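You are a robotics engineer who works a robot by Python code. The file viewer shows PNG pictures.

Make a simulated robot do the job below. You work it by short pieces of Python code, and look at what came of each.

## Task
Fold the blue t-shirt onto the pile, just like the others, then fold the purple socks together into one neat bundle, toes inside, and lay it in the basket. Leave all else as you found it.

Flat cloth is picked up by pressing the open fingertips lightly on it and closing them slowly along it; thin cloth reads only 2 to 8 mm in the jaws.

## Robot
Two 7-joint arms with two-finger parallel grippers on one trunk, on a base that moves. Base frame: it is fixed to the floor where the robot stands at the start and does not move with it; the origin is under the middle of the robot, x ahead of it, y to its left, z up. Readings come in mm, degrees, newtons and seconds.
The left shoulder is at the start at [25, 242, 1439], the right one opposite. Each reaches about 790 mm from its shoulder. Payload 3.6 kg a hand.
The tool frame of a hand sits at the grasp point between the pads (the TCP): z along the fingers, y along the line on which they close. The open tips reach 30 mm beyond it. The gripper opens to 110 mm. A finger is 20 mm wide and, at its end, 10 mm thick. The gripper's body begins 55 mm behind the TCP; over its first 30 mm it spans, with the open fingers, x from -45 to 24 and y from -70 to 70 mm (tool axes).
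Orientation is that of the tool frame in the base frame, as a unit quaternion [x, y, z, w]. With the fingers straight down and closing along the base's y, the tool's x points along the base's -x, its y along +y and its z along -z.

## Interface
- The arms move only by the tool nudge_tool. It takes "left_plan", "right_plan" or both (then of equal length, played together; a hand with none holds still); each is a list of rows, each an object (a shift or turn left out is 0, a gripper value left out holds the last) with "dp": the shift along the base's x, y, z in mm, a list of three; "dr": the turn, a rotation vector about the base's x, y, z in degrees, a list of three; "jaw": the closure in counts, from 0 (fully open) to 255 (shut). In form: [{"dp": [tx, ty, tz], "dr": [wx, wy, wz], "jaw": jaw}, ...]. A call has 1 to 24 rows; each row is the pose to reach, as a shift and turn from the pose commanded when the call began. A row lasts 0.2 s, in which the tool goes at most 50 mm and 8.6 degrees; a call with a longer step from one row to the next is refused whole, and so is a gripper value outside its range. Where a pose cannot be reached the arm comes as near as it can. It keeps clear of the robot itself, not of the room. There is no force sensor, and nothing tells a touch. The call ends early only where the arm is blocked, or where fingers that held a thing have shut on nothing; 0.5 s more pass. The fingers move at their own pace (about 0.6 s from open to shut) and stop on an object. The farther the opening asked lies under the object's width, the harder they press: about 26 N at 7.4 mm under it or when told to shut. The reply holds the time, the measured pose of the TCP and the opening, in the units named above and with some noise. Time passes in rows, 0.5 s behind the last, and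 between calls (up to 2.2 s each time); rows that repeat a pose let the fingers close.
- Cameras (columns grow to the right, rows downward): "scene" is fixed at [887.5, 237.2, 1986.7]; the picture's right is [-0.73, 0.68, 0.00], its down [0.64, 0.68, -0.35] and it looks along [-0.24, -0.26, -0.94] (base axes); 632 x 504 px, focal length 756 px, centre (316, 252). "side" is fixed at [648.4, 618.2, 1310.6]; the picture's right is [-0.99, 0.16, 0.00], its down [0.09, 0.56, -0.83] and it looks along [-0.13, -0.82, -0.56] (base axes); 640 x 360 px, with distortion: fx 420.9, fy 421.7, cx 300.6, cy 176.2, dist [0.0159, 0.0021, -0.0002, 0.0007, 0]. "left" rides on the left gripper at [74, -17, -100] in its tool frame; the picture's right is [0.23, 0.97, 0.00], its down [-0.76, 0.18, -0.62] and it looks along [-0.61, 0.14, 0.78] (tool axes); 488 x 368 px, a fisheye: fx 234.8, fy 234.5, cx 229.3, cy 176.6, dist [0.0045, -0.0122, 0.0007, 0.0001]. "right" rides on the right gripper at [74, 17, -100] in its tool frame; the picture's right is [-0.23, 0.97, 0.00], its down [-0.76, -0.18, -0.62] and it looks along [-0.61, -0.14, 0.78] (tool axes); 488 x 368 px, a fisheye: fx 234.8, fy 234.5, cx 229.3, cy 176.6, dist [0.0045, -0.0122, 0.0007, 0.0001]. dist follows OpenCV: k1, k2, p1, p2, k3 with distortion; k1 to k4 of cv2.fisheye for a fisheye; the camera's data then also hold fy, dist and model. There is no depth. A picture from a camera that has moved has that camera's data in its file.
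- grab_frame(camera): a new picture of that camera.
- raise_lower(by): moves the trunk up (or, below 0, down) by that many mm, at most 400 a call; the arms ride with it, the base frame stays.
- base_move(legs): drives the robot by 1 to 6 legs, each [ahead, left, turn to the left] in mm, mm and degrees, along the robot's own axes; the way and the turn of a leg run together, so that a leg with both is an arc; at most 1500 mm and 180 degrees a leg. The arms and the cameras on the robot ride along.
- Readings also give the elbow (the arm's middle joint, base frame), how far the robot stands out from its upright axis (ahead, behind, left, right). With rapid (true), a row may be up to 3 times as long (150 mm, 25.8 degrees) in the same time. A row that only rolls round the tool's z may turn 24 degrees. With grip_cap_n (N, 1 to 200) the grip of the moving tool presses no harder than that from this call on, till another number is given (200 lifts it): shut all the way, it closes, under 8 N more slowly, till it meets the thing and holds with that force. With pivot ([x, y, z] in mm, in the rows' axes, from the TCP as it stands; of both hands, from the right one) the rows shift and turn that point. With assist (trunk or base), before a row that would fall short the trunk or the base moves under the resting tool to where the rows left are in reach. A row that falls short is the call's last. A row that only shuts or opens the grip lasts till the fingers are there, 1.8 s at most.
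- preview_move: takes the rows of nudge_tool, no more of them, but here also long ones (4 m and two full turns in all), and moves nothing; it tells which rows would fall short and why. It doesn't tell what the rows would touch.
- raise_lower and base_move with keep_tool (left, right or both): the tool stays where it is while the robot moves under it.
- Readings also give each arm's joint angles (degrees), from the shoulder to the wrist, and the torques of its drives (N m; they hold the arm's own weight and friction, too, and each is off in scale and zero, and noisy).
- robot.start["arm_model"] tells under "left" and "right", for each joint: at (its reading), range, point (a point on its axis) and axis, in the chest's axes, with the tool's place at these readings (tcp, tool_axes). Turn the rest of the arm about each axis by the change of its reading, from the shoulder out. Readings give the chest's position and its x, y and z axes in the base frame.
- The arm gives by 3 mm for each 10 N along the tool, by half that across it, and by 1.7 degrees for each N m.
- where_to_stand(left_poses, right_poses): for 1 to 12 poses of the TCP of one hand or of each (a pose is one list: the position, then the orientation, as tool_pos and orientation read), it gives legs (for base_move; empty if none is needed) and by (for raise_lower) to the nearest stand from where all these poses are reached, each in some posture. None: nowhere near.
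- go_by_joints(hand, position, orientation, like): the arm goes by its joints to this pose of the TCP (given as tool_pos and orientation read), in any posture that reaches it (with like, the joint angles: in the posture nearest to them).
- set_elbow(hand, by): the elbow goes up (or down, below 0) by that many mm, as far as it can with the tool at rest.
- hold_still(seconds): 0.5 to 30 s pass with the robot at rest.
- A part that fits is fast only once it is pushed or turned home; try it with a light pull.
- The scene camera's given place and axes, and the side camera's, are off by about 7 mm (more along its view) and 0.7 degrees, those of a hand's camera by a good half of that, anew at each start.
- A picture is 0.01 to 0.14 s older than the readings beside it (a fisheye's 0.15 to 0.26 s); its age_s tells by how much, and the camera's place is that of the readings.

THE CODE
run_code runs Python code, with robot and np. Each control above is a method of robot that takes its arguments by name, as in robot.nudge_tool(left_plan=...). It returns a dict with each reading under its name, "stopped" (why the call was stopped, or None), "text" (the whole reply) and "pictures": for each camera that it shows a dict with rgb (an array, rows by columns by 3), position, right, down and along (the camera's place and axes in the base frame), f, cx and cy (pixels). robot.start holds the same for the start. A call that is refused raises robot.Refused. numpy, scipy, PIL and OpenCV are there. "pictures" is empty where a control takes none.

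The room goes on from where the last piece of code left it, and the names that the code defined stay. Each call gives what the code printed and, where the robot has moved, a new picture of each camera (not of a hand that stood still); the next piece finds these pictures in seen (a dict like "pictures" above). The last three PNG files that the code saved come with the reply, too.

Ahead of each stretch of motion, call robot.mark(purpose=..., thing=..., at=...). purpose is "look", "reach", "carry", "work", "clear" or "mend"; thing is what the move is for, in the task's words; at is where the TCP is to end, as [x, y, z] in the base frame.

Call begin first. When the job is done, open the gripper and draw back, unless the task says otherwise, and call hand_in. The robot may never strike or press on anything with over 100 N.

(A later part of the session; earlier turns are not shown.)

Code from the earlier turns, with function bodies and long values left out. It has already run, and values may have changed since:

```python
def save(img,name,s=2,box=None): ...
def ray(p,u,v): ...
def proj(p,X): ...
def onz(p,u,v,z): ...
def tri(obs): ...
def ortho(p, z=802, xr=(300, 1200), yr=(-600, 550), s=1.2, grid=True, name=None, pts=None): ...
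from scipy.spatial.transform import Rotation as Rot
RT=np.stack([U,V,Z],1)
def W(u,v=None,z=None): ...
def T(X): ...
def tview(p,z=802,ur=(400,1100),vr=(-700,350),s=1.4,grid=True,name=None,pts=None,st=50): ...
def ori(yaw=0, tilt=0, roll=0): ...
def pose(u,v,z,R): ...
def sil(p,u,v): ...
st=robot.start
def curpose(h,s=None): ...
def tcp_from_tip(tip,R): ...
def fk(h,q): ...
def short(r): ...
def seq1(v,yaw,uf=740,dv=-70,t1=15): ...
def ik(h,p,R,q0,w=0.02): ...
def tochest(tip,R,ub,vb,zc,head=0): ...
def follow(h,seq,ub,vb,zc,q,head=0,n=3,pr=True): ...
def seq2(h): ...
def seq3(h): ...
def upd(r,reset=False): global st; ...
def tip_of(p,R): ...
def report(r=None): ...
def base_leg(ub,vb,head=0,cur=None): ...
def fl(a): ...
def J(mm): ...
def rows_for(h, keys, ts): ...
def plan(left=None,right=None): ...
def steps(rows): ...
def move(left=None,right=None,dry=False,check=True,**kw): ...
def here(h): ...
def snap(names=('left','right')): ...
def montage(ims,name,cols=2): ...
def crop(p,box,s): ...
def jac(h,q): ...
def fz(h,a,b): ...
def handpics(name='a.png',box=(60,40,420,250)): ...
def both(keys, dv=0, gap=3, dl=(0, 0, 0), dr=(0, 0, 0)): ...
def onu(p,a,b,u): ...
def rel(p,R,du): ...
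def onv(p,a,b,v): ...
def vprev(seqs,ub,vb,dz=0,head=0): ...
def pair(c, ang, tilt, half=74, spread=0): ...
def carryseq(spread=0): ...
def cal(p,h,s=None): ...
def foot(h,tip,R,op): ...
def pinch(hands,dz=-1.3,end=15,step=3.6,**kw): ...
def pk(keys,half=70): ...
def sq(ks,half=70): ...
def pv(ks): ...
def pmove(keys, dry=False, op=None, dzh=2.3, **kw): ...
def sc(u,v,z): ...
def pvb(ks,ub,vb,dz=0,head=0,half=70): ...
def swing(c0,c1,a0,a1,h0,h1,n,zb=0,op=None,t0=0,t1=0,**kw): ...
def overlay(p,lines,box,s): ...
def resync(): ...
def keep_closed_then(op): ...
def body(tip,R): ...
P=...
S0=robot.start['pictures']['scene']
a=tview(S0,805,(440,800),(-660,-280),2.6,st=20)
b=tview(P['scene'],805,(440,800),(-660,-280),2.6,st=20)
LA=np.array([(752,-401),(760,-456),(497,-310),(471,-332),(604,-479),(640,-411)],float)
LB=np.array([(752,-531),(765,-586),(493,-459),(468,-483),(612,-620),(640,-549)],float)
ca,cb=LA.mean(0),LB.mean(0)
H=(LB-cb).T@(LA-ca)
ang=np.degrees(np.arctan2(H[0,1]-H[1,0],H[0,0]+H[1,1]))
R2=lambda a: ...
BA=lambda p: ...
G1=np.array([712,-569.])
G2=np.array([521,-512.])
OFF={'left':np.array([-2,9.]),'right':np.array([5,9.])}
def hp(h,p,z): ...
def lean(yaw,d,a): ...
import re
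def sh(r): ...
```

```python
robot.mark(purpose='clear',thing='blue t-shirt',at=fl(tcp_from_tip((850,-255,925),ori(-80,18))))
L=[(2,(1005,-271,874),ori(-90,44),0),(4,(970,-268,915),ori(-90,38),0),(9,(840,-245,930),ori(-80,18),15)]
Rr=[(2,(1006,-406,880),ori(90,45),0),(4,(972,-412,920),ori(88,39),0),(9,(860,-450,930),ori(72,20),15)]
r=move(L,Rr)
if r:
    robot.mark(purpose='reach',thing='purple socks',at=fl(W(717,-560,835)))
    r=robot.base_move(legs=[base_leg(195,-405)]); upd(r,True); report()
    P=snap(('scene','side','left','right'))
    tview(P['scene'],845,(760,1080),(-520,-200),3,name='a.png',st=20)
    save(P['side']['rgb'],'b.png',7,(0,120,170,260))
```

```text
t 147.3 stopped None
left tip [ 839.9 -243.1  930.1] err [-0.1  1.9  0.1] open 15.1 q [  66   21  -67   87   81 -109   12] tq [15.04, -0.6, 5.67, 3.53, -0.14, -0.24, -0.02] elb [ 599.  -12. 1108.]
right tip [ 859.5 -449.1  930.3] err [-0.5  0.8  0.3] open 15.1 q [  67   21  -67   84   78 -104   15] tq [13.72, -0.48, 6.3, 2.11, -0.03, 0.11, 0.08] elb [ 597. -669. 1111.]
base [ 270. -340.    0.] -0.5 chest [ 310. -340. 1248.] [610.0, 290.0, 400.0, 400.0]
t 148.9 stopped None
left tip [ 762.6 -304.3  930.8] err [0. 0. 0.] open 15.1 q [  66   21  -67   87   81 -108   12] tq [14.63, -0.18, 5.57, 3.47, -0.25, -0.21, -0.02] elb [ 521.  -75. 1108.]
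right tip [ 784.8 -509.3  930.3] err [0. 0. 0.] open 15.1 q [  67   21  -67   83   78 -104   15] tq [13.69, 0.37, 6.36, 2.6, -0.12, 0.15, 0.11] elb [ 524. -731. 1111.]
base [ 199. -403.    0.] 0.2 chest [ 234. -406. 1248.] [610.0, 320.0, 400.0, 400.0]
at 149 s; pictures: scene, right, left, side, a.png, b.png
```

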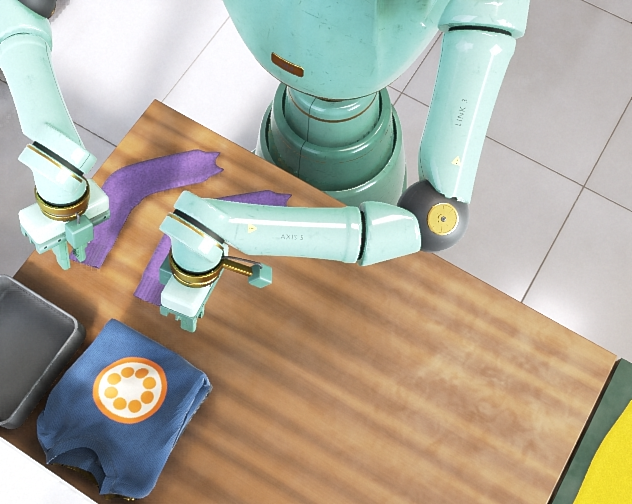

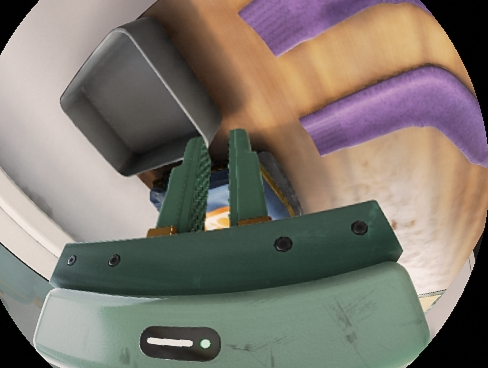

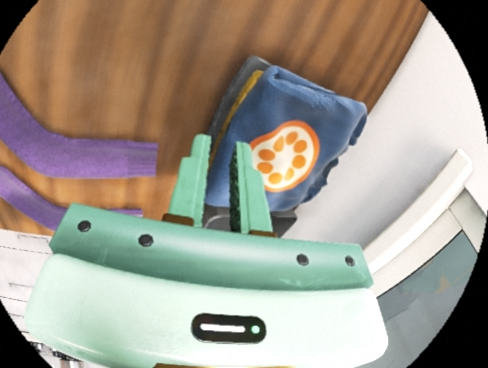

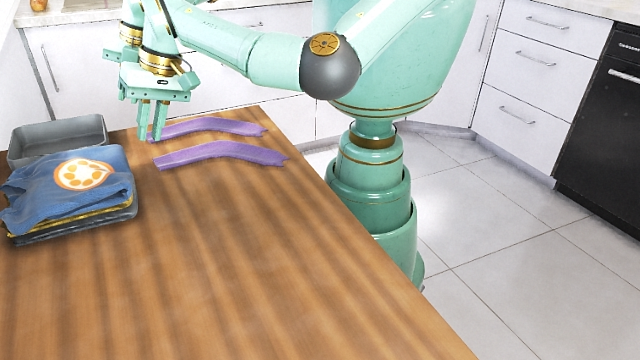

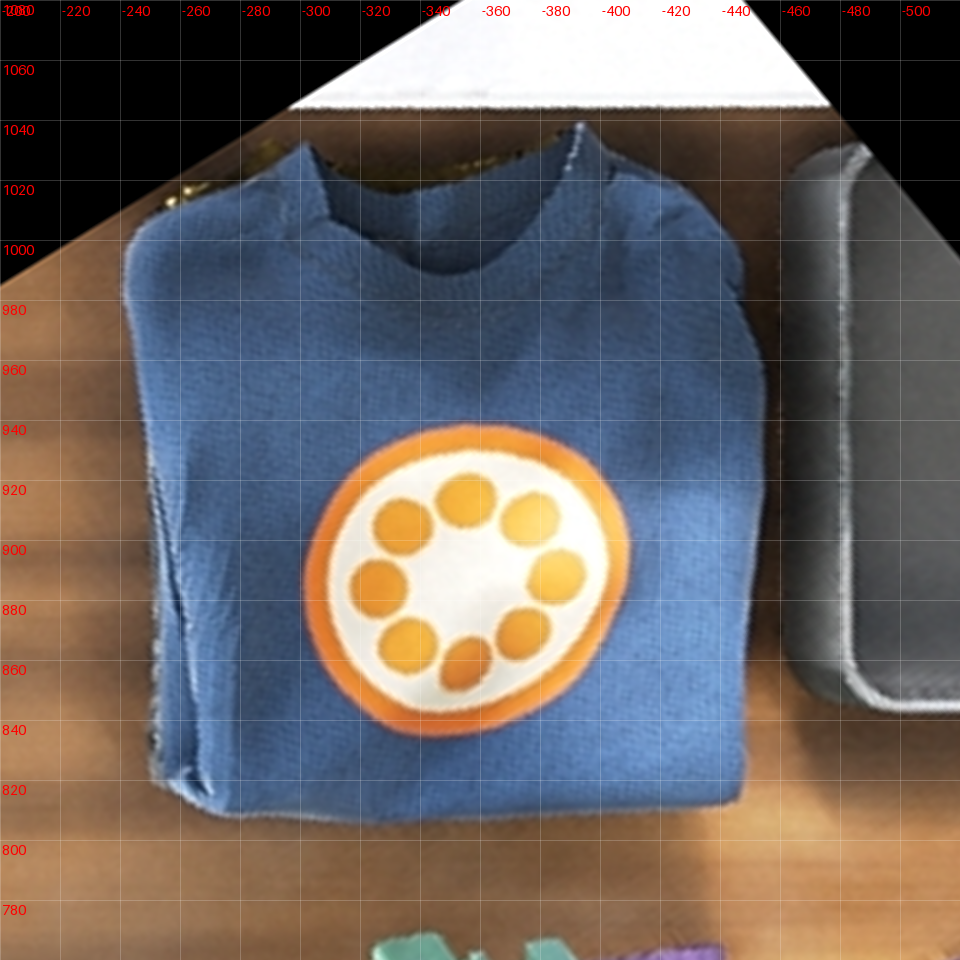

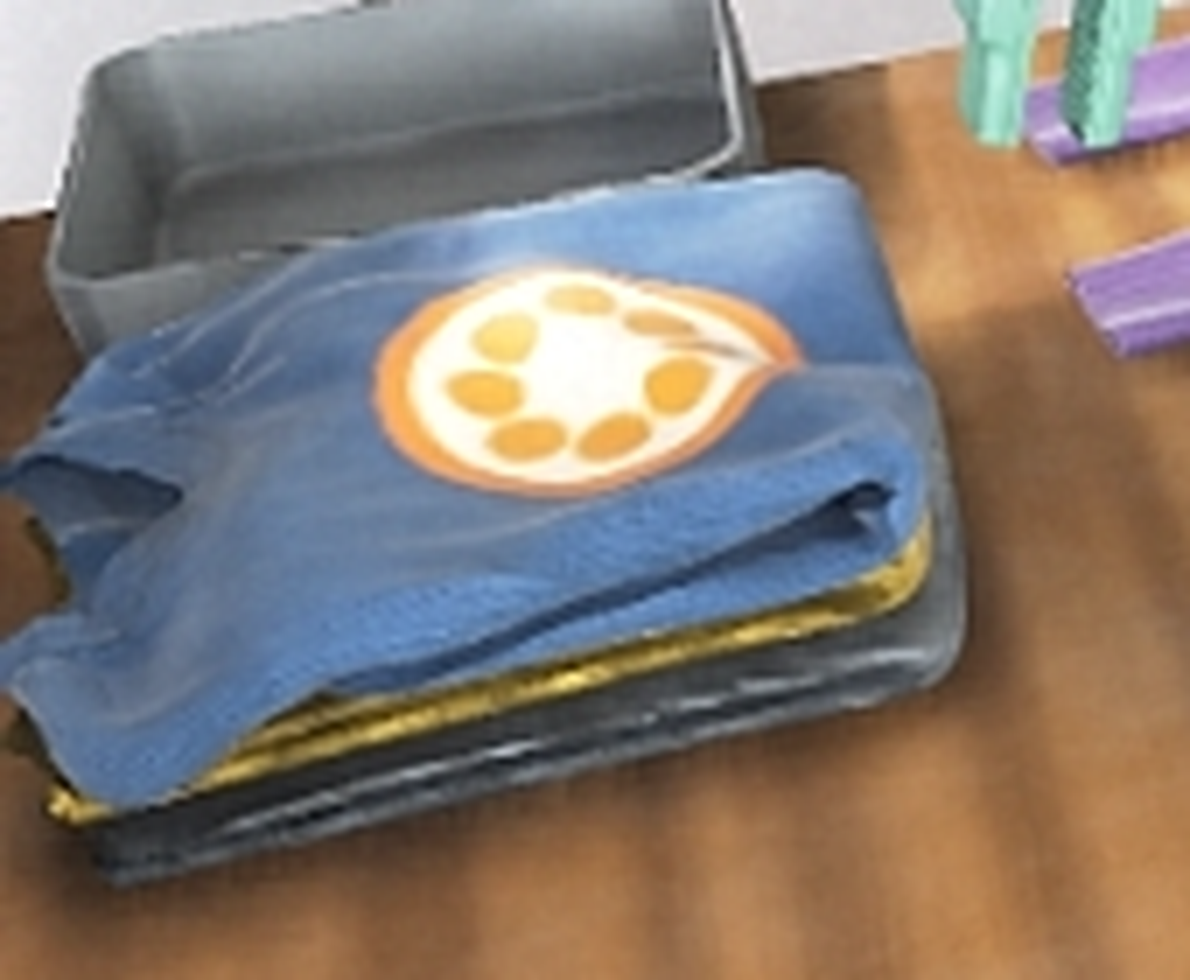

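```python
pts=list(LA+[0,9])+list(LB+[0,9])
a=tview(cal(P['left'],'left'),802,(440,800),(-660,-280),2.6,st=20,pts=pts); b=tview(cal(P['right'],'right'),807,(440,800),(-660,-280),2.6,st=20,pts=pts)
montage([a,b],'a.png',2)
```

```text
at 149 s; pictures: a.png
```

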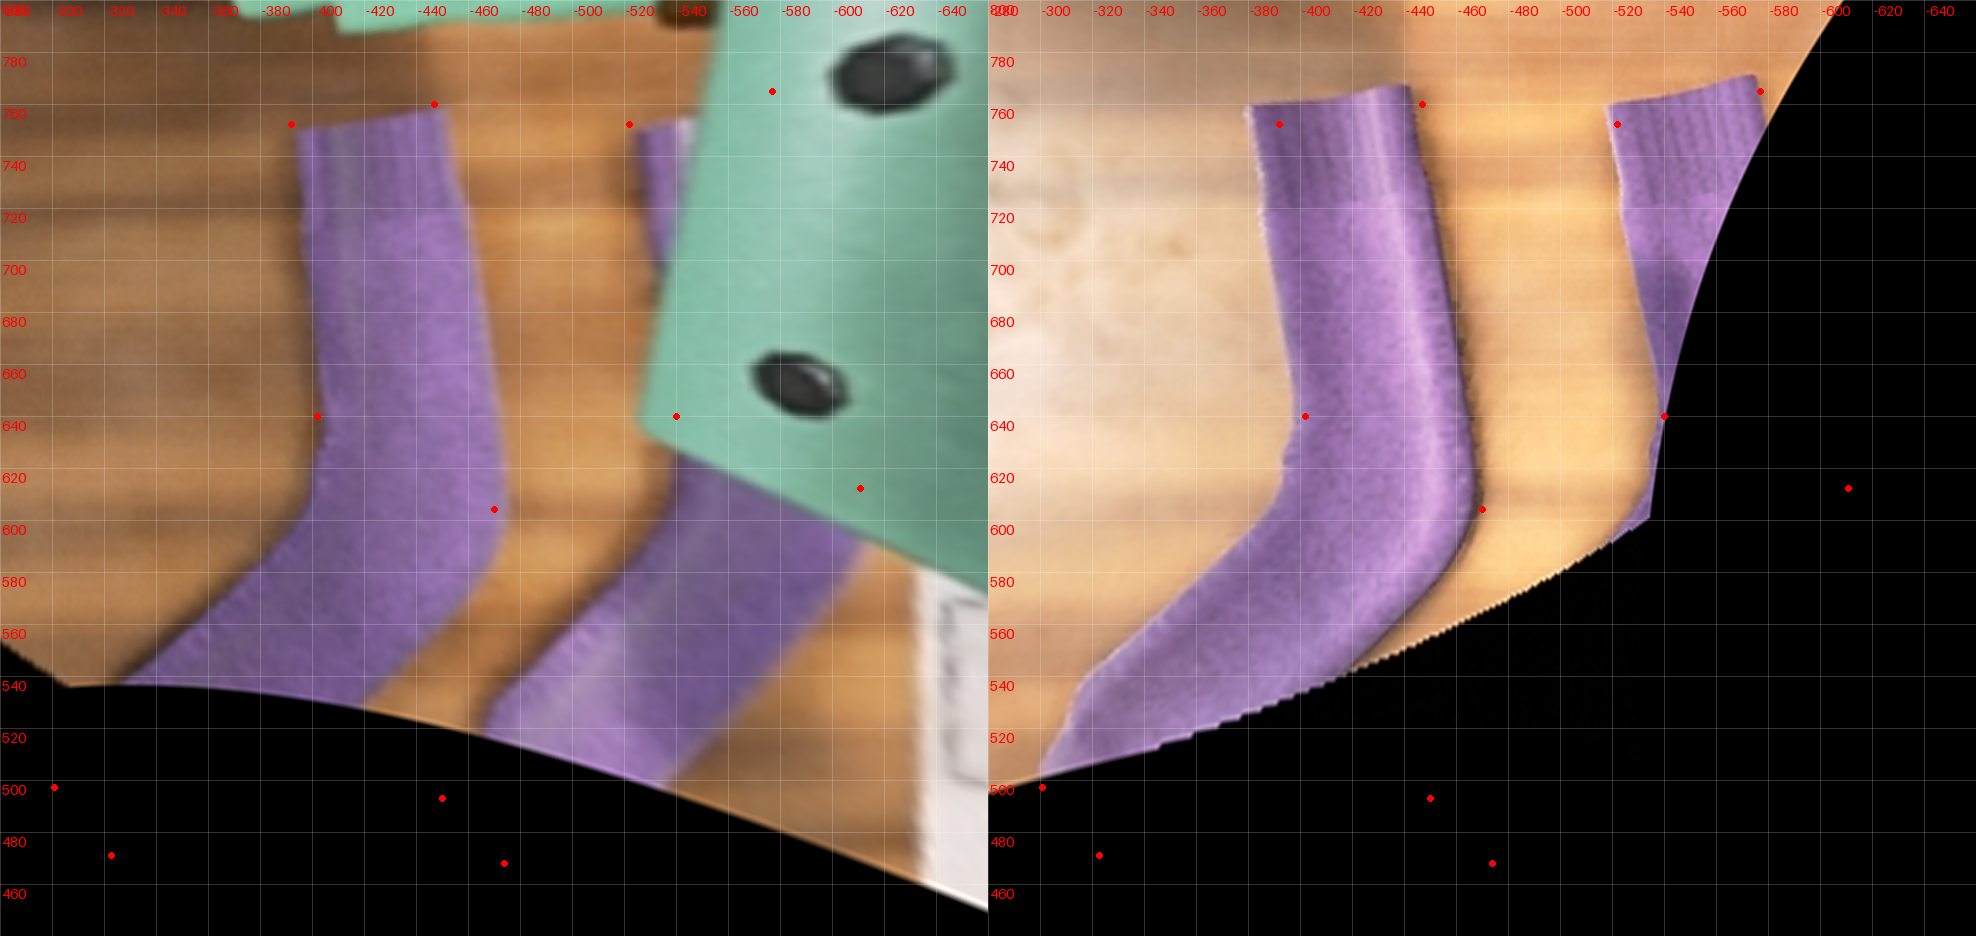

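```python
OFF={'left':np.array([-2,7.]),'right':np.array([7,11.])}
robot.mark(purpose='reach',thing='right purple sock',at=fl(W(*hp('right',G1,835))))
L=[(6,(620,-400,900),ori(-60,6),35),(13,hp('left',G2,826),ori(-45),44)]
Rr=[(6,(745,-545,890),ori(38,8),35),(13,hp('right',G1,830),ori(9.5),44)]
r=move(L,Rr)
if r:
    P=snap(('left','right'))
    a=tview(cal(P['left'],'left'),802,(440,620),(-600,-420),5,st=20,pts=foot('left',hp('left',G2,800),ori(-45),44)); b=tview(cal(P['right'],'right'),807,(620,800),(-650,-470),5,st=20,pts=foot('right',hp('right',G1,800),ori(9.5),44))
    montage([a,b],'a.png',2)
```

```text
t 152.0 stopped None
left tip [ 520.2 -504.6  825.8] err [ 1.2  0.4 -0.2] open 43.1 q [  55   -5  -86   86   87 -115   81] tq [10.23, -4.45, 4.74, 4.67, 0.03, -0.12, -0.07] elb [ 489. -218. 1047.]
right tip [ 719.5 -557.5  830. ] err [0.4 0.3 0. ] open 43.1 q [  58   24  -66   75   90 -106   69] tq [13.29, 0.84, 6.08, 2.43, 0.2, 0.05, 0.15] elb [ 499. -745. 1077.]
base [ 200. -403.    0.] 0.2 chest [ 235. -405. 1248.] [570.0, 320.0, 300.0, 420.0]
at 152 s; pictures: scene, right, left, side, a.png
```

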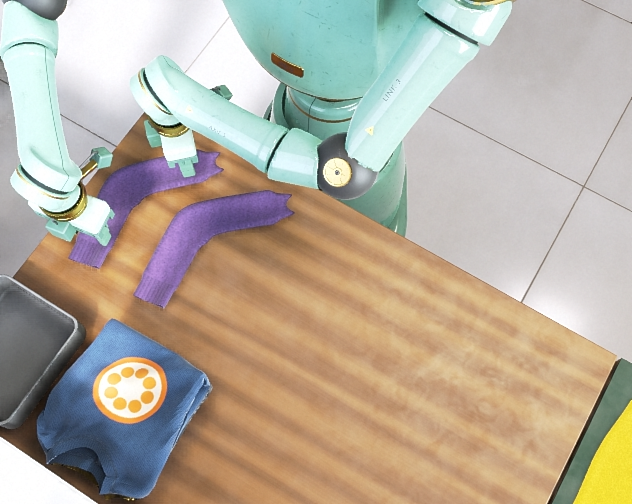

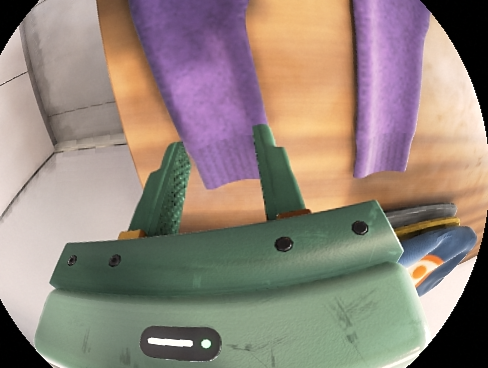

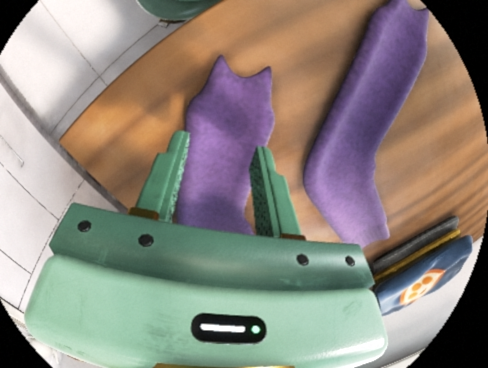

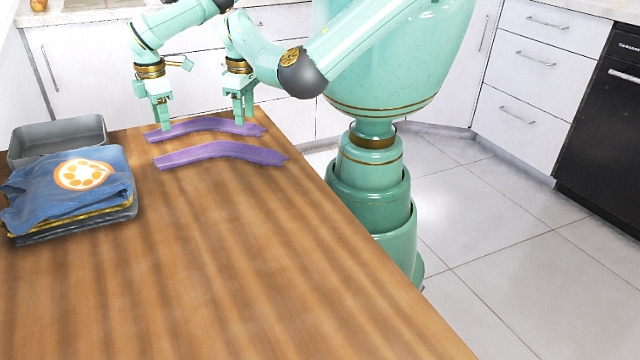

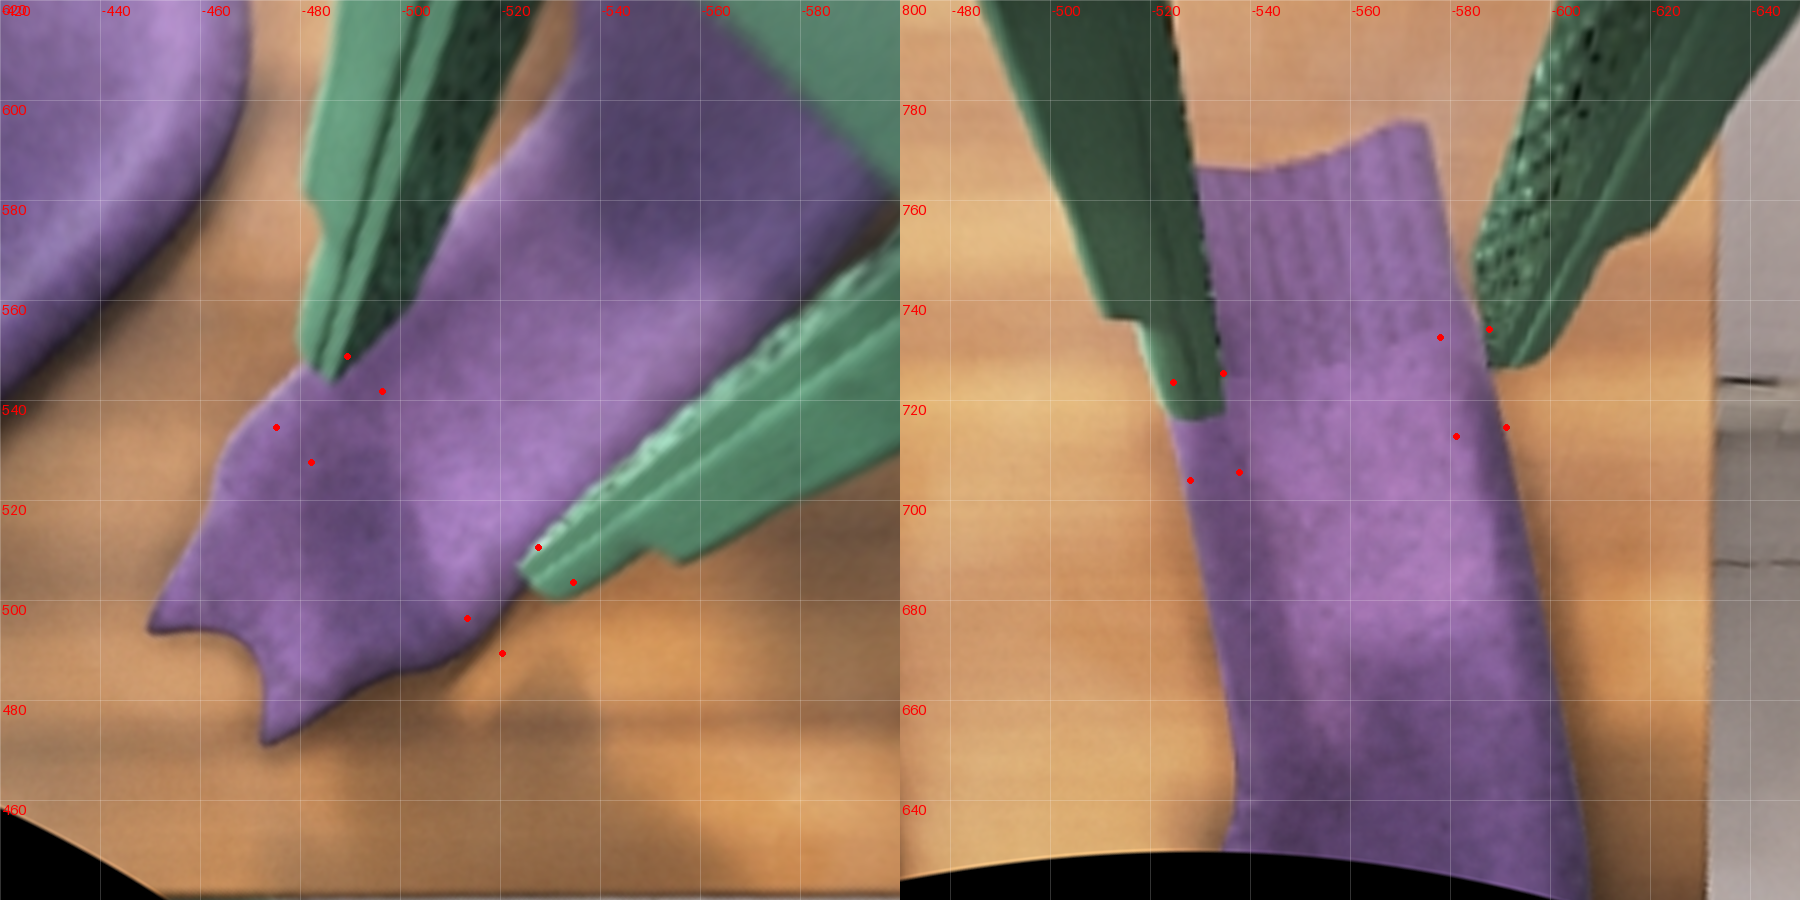

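```python
s0=dict(st)
gL=np.array([520.5,-503.5]); gR=np.array([719,-557.])
r=move([(4,np.r_[gL,800],ori(-45),44)],[(4,np.r_[gR,804.5],ori(9.5),44)])
print(fz('left',s0,st),fz('right',s0,st))
P=handpics(box=(100,40,360,250))
```

```text
t 153.1 stopped None
left tip [ 521.2 -503.2  801.3] err [0.8 0.3 1.3] open 43.1 q [  52   -5  -87   83   82 -111   77] tq [7.79, -3.81, 3.52, 3.73, 0.15, -0.14, -0.06] elb [ 480. -217. 1037.]
right tip [ 719.4 -556.3  806.3] err [0.3 0.6 1.8] open 43.1 q [  57   22  -66   72   86 -102   66] tq [11.39, 1.14, 5.21, 2.11, 0.2, 0.15, 0.12] elb [ 496. -737. 1068.]
base [ 200. -403.    0.] 0.2 chest [ 234. -405. 1248.] [570.0, 320.0, 300.0, 410.0]
5.9 3.6
at 153 s; pictures: scene, right, left, side, a.png
```

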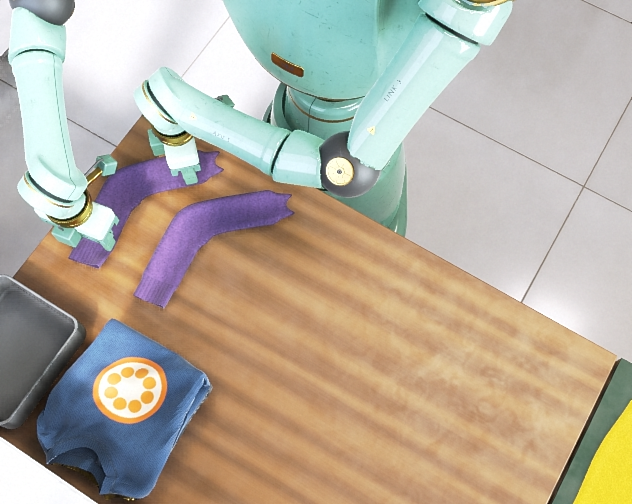

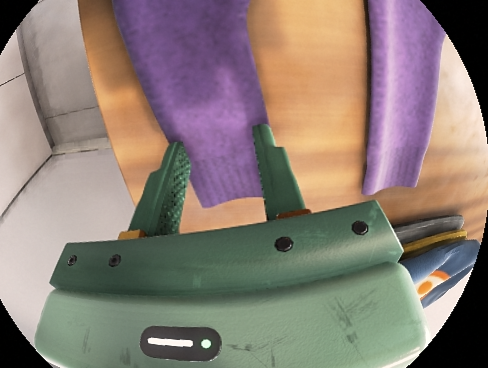

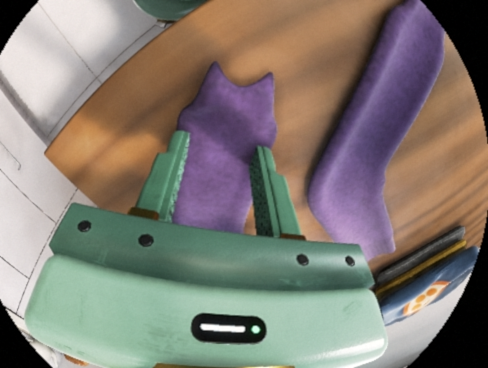

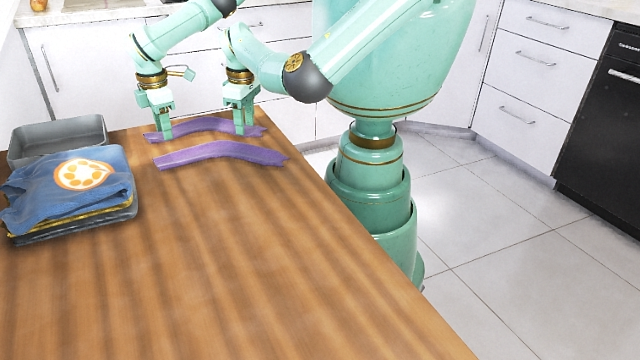

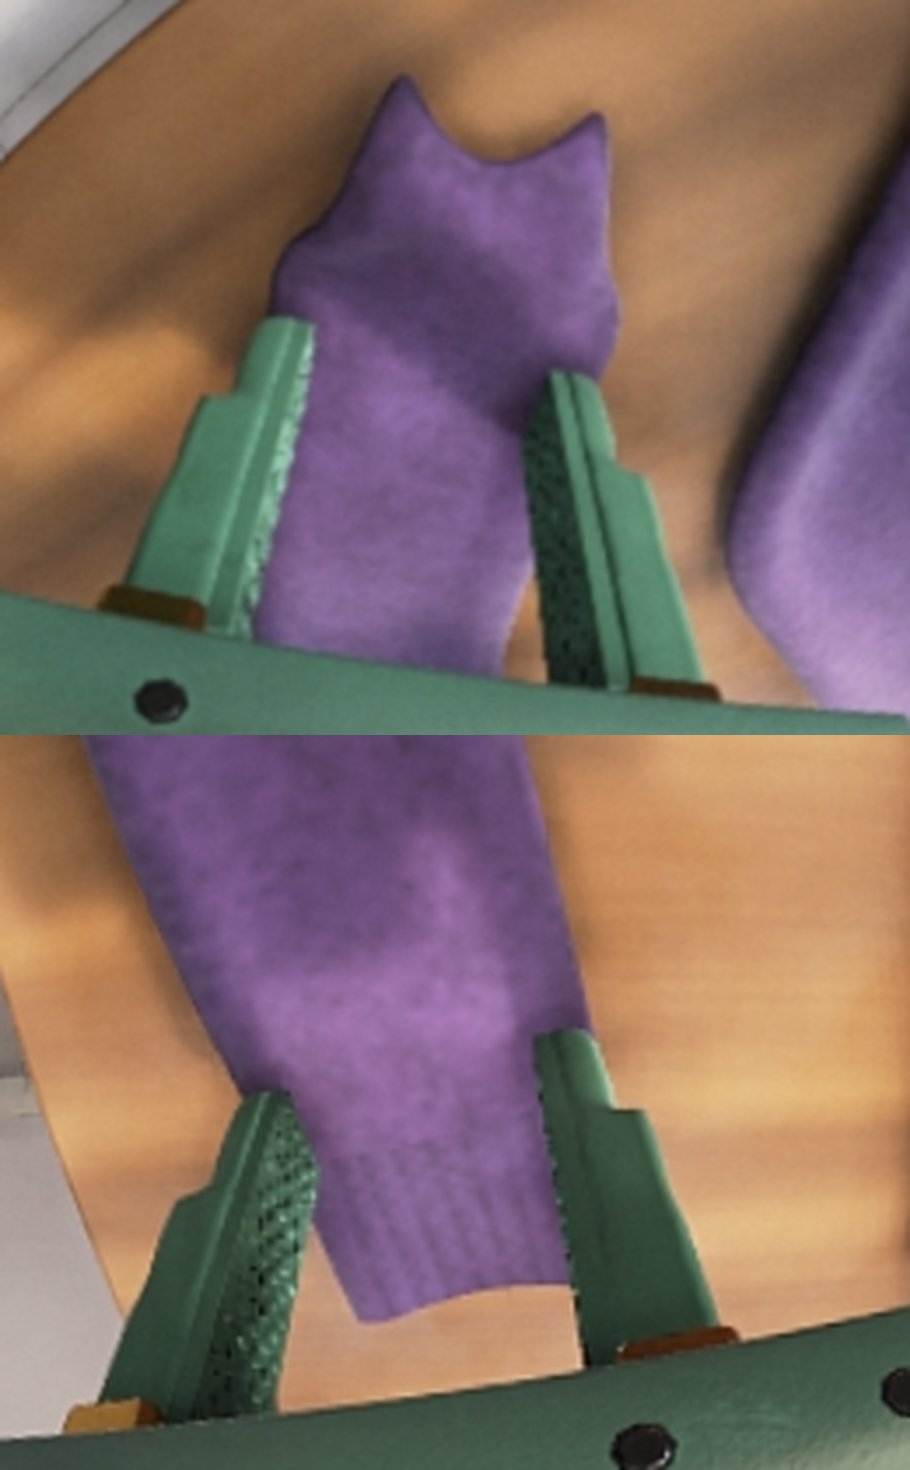

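```python
r=pinch(['left','right'],dz={'left':-0.3,'right':-0.6})
P=handpics(box=(100,40,360,250))
save(robot.grab_frame(camera='side')['pictures']['side']['rgb'],'b.png',7,(120,70,310,190))
```

```text
t 161.5 stopped None
left tip [ 521.3 -503.8  801.3] err [ 1.  -0.3  1.6] open 3.4 q [  52   -5  -87   83   83 -111   76] tq [8.26, -4.38, 3.36, 3.45, 0.05, -0.09, -0.03] elb [ 480. -217. 1037.]
right tip [ 719.5 -556.1  806.3] err [0.3 0.9 2.4] open 5.3 q [  57   22  -66   72   86 -102   66] tq [10.81, 1.48, 4.69, 2.11, 0.11, -0.05, 0.12] elb [ 496. -737. 1068.]
base [ 200. -403.    0.] 0.2 chest [ 234. -405. 1248.] [570.0, 320.0, 300.0, 410.0]
at 162 s; pictures: scene, right, left, side, a.png, b.png
```

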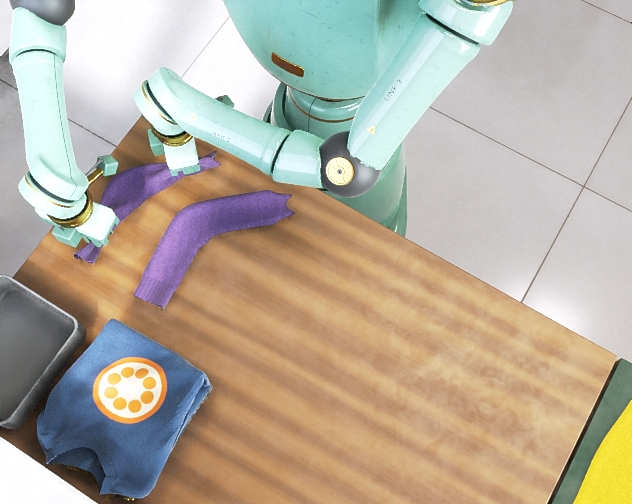

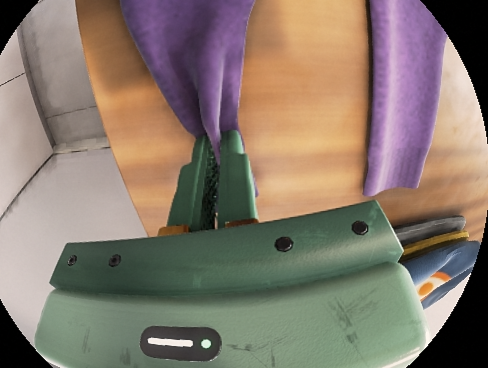

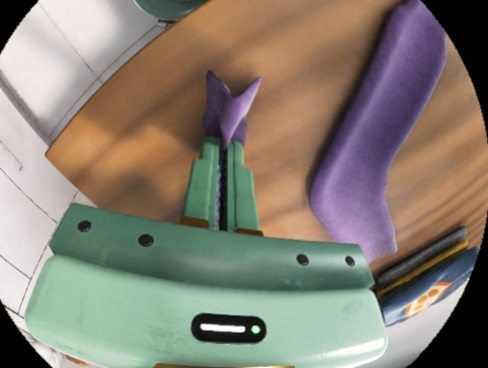

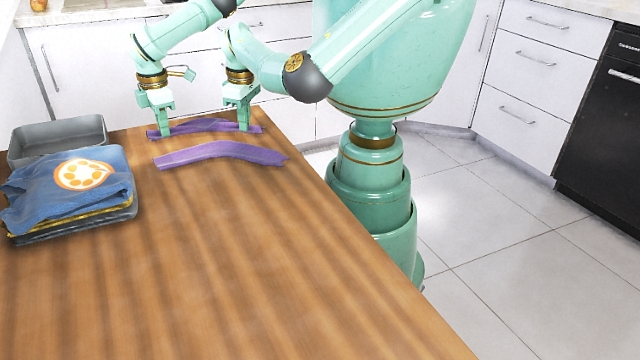

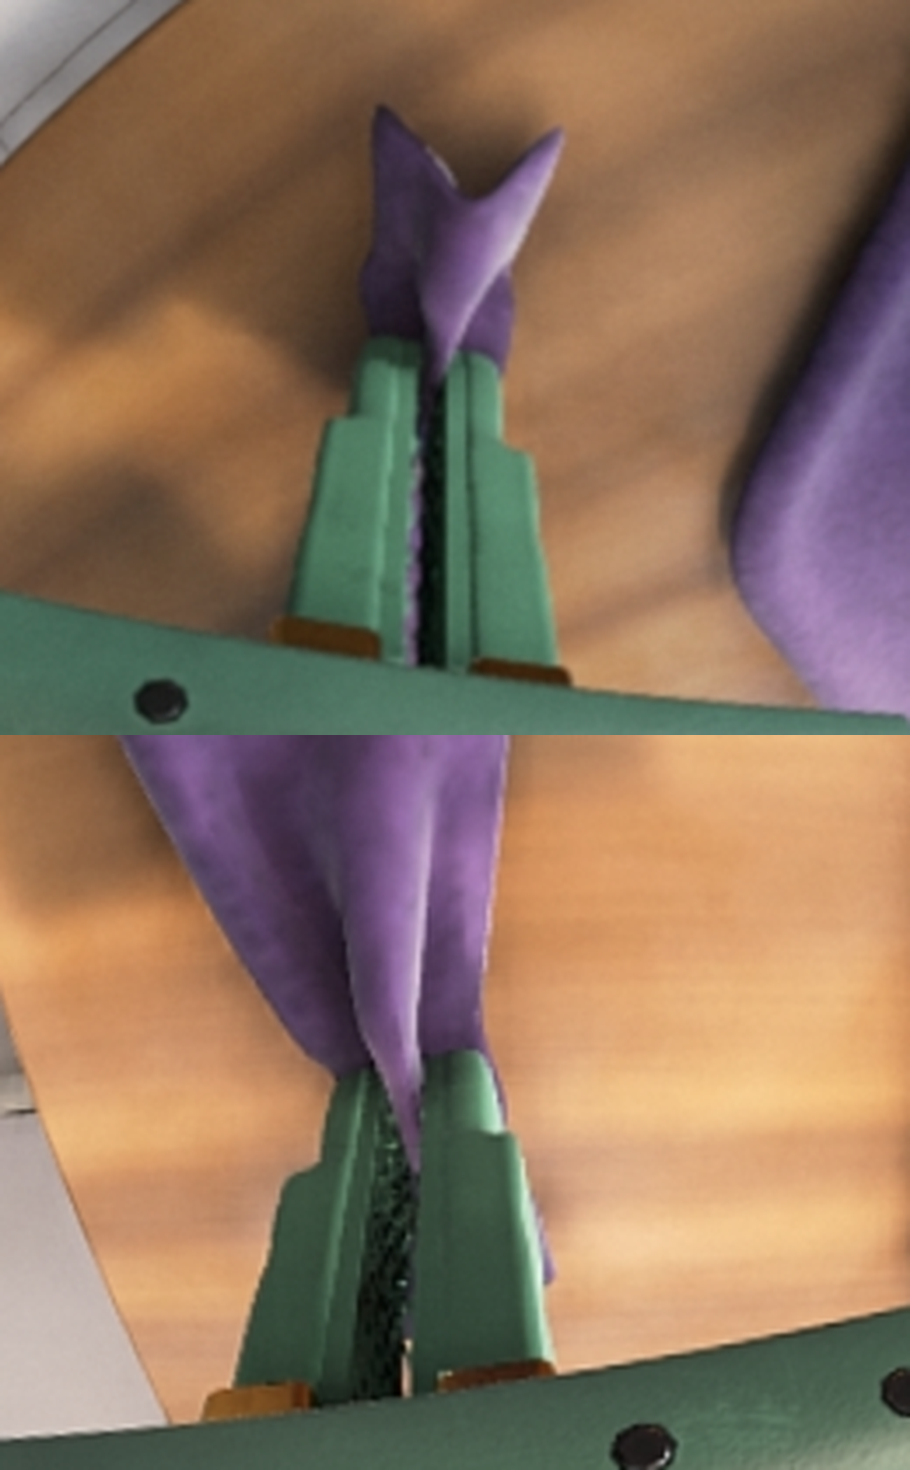

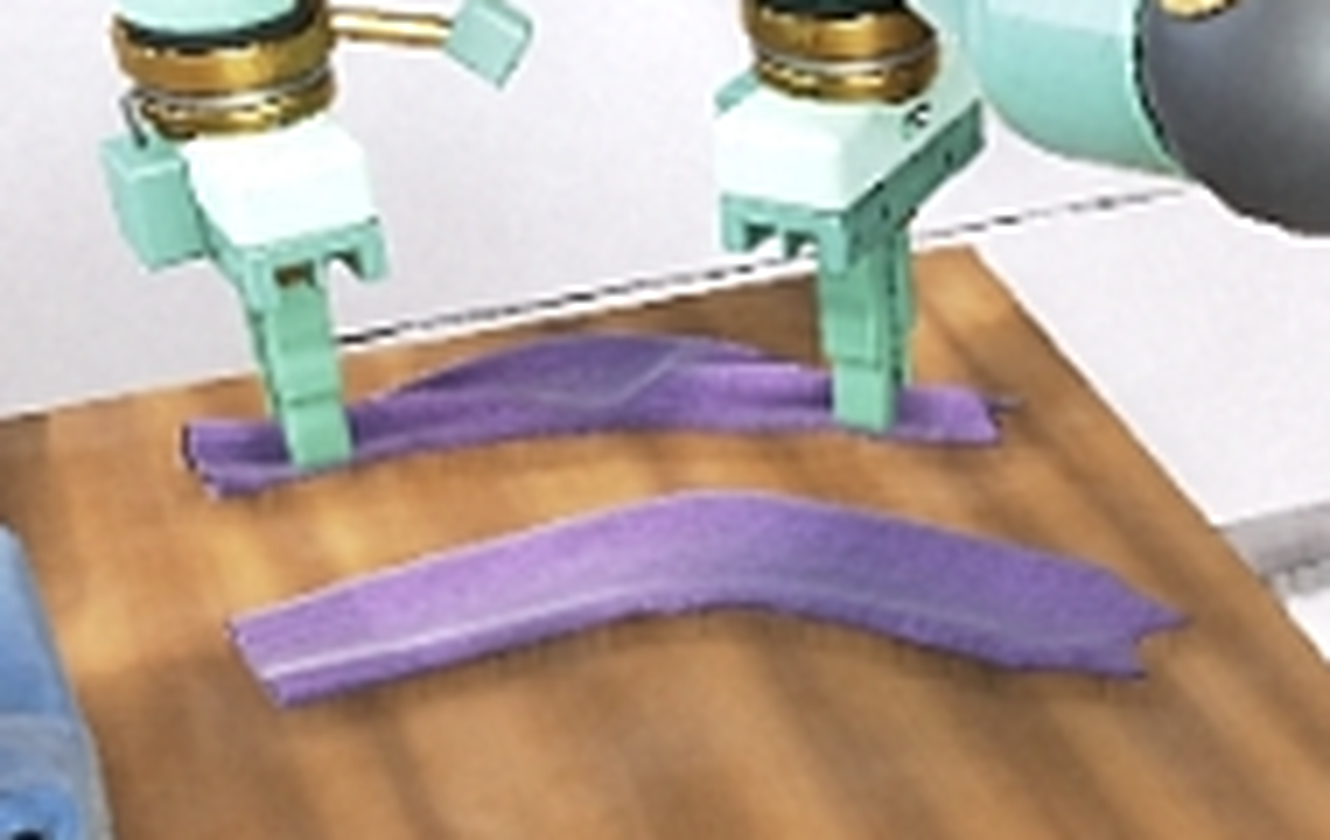

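```python
dL=BA(G2)-G2; dR=BA(G1)-G1
robot.mark(purpose='carry',thing='right purple sock onto the left one',at=fl(W(*np.r_[gR+dR,840])))
def kk(g,d,z0,yaw):
    return [(3,np.r_[g+0.03*d,z0+36],ori(yaw)),(7,np.r_[g+0.6*d,z0+55],ori(yaw-2.5)),(12,np.r_[g+d,z0+24],ori(yaw-4.1))]
r=move(kk(gL,dL,800,-45),kk(gR,dR,805,9.5))
P=snap(('scene','side','left','right'))
tview(P['scene'],805,(440,800),(-560,-280),2.6,st=20,name='a.png',pts=LA)
save(P['side']['rgb'],'b.png',7,(120,80,310,200))
```

```text
t 164.3 stopped None
left tip [ 522.5 -355.8  823.7] err [ 1.   0.6 -0.3] open 3.4 q [  52   22  -83  111   87 -115   74] tq [9.1, -1.37, 4.24, 4.29, 0.05, -0.15, 0.01] elb [ 473.  -71. 1043.]
right tip [ 715.7 -422.6  828.8] err [ 0.2  1.1 -0.2] open 3.4 q [  62    3  -70   60   86 -105   80] tq [13.25, -1.35, 5.34, 2.87, 0.12, 0.17, 0.22] elb [ 521. -635. 1082.]
base [ 200. -403.    0.] 0.2 chest [ 235. -405. 1248.] [570.0, 320.0, 390.0, 300.0]
at 164 s; pictures: scene, right, left, side, a.png, b.png
```

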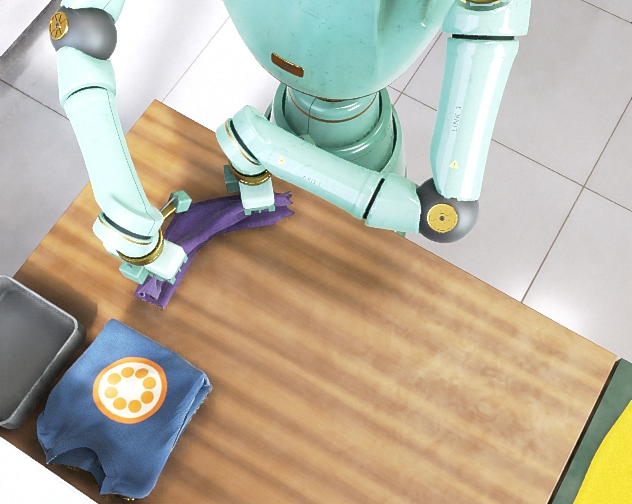

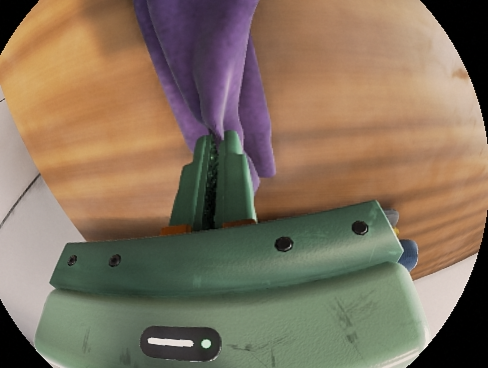

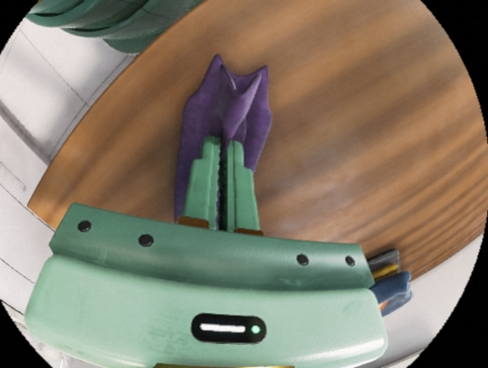

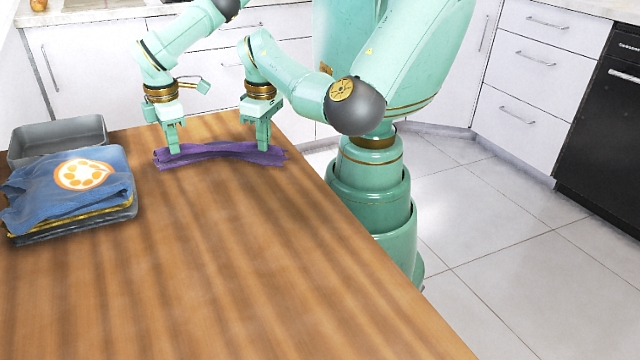

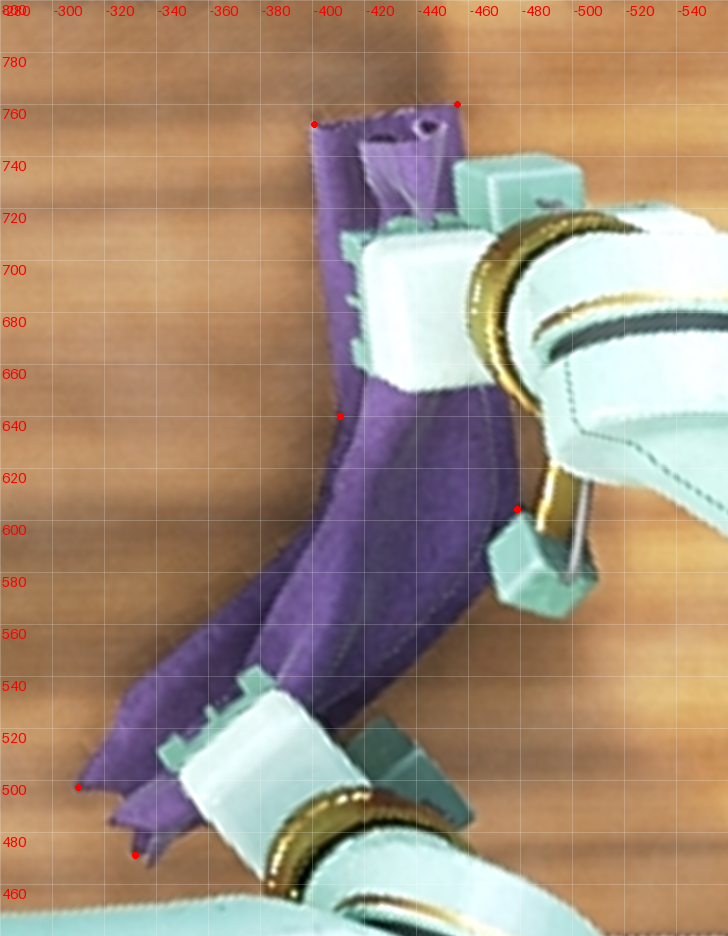

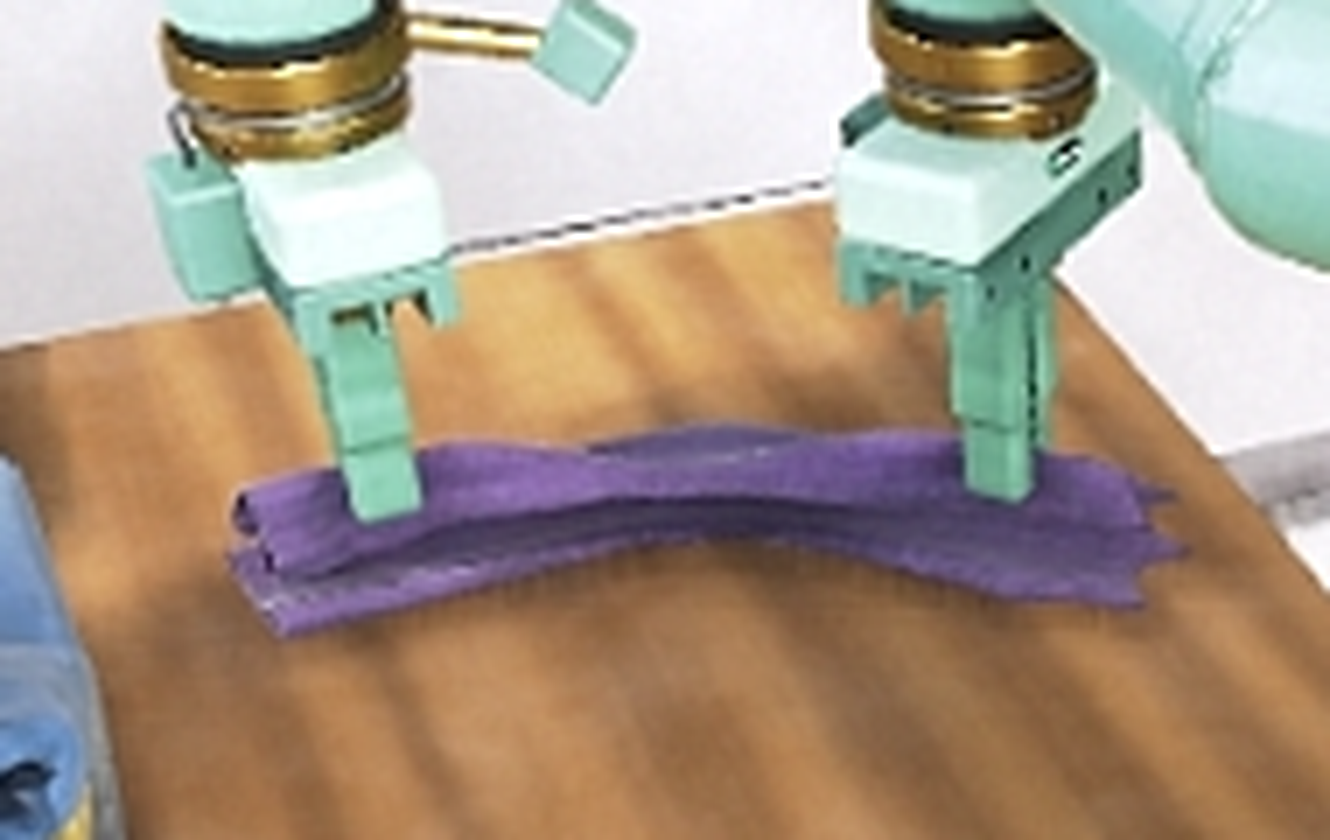

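```python
s0=dict(st)
pL=gL+dL; pR=gR+dR
L=[(3,np.r_[pL,806],ori(-49.1),0),(4,np.r_[pL,805.5],ori(-49.1),0),(5,np.r_[pL,805.5],ori(-49.1),22),(7,np.r_[pL,806],ori(-49.1),48),(8,np.r_[pL,807],ori(-49.1),52)]
Rr=[(3,np.r_[pR,811],ori(5.4),0),(4,np.r_[pR,810.5],ori(5.4),0),(5,np.r_[pR,810.5],ori(5.4),22),(7,np.r_[pR,811],ori(5.4),48),(8,np.r_[pR,812],ori(5.4),52)]
r=move(L,Rr)
P=snap(('scene','side','left','right'))
tview(P['scene'],805,(440,800),(-560,-280),2.6,st=20,name='a.png',pts=LA)
save(P['side']['rgb'],'b.png',7,(120,80,310,200))
```

```text
t 176.4 stopped None
left tip [ 523.1 -355.8  806.3] err [ 1.6  0.7 -0.7] open 52.4 q [  50   22  -83  108   84 -113   70] tq [9.57, -0.94, 4.6, 4.53, 0.04, -0.18, -0.04] elb [ 466.  -73. 1035.]
right tip [ 716.3 -422.8  811.9] err [ 0.8  0.9 -0.1] open 52.4 q [  61    2  -70   57   84 -102   77] tq [13.66, -2.97, 5.43, 2.76, 0.16, 0.04, 0.12] elb [ 518. -628. 1078.]
base [ 200. -403.    0.] 0.2 chest [ 235. -405. 1248.] [570.0, 320.0, 390.0, 300.0]
at 176 s; pictures: scene, right, left, side, a.png, b.png
```

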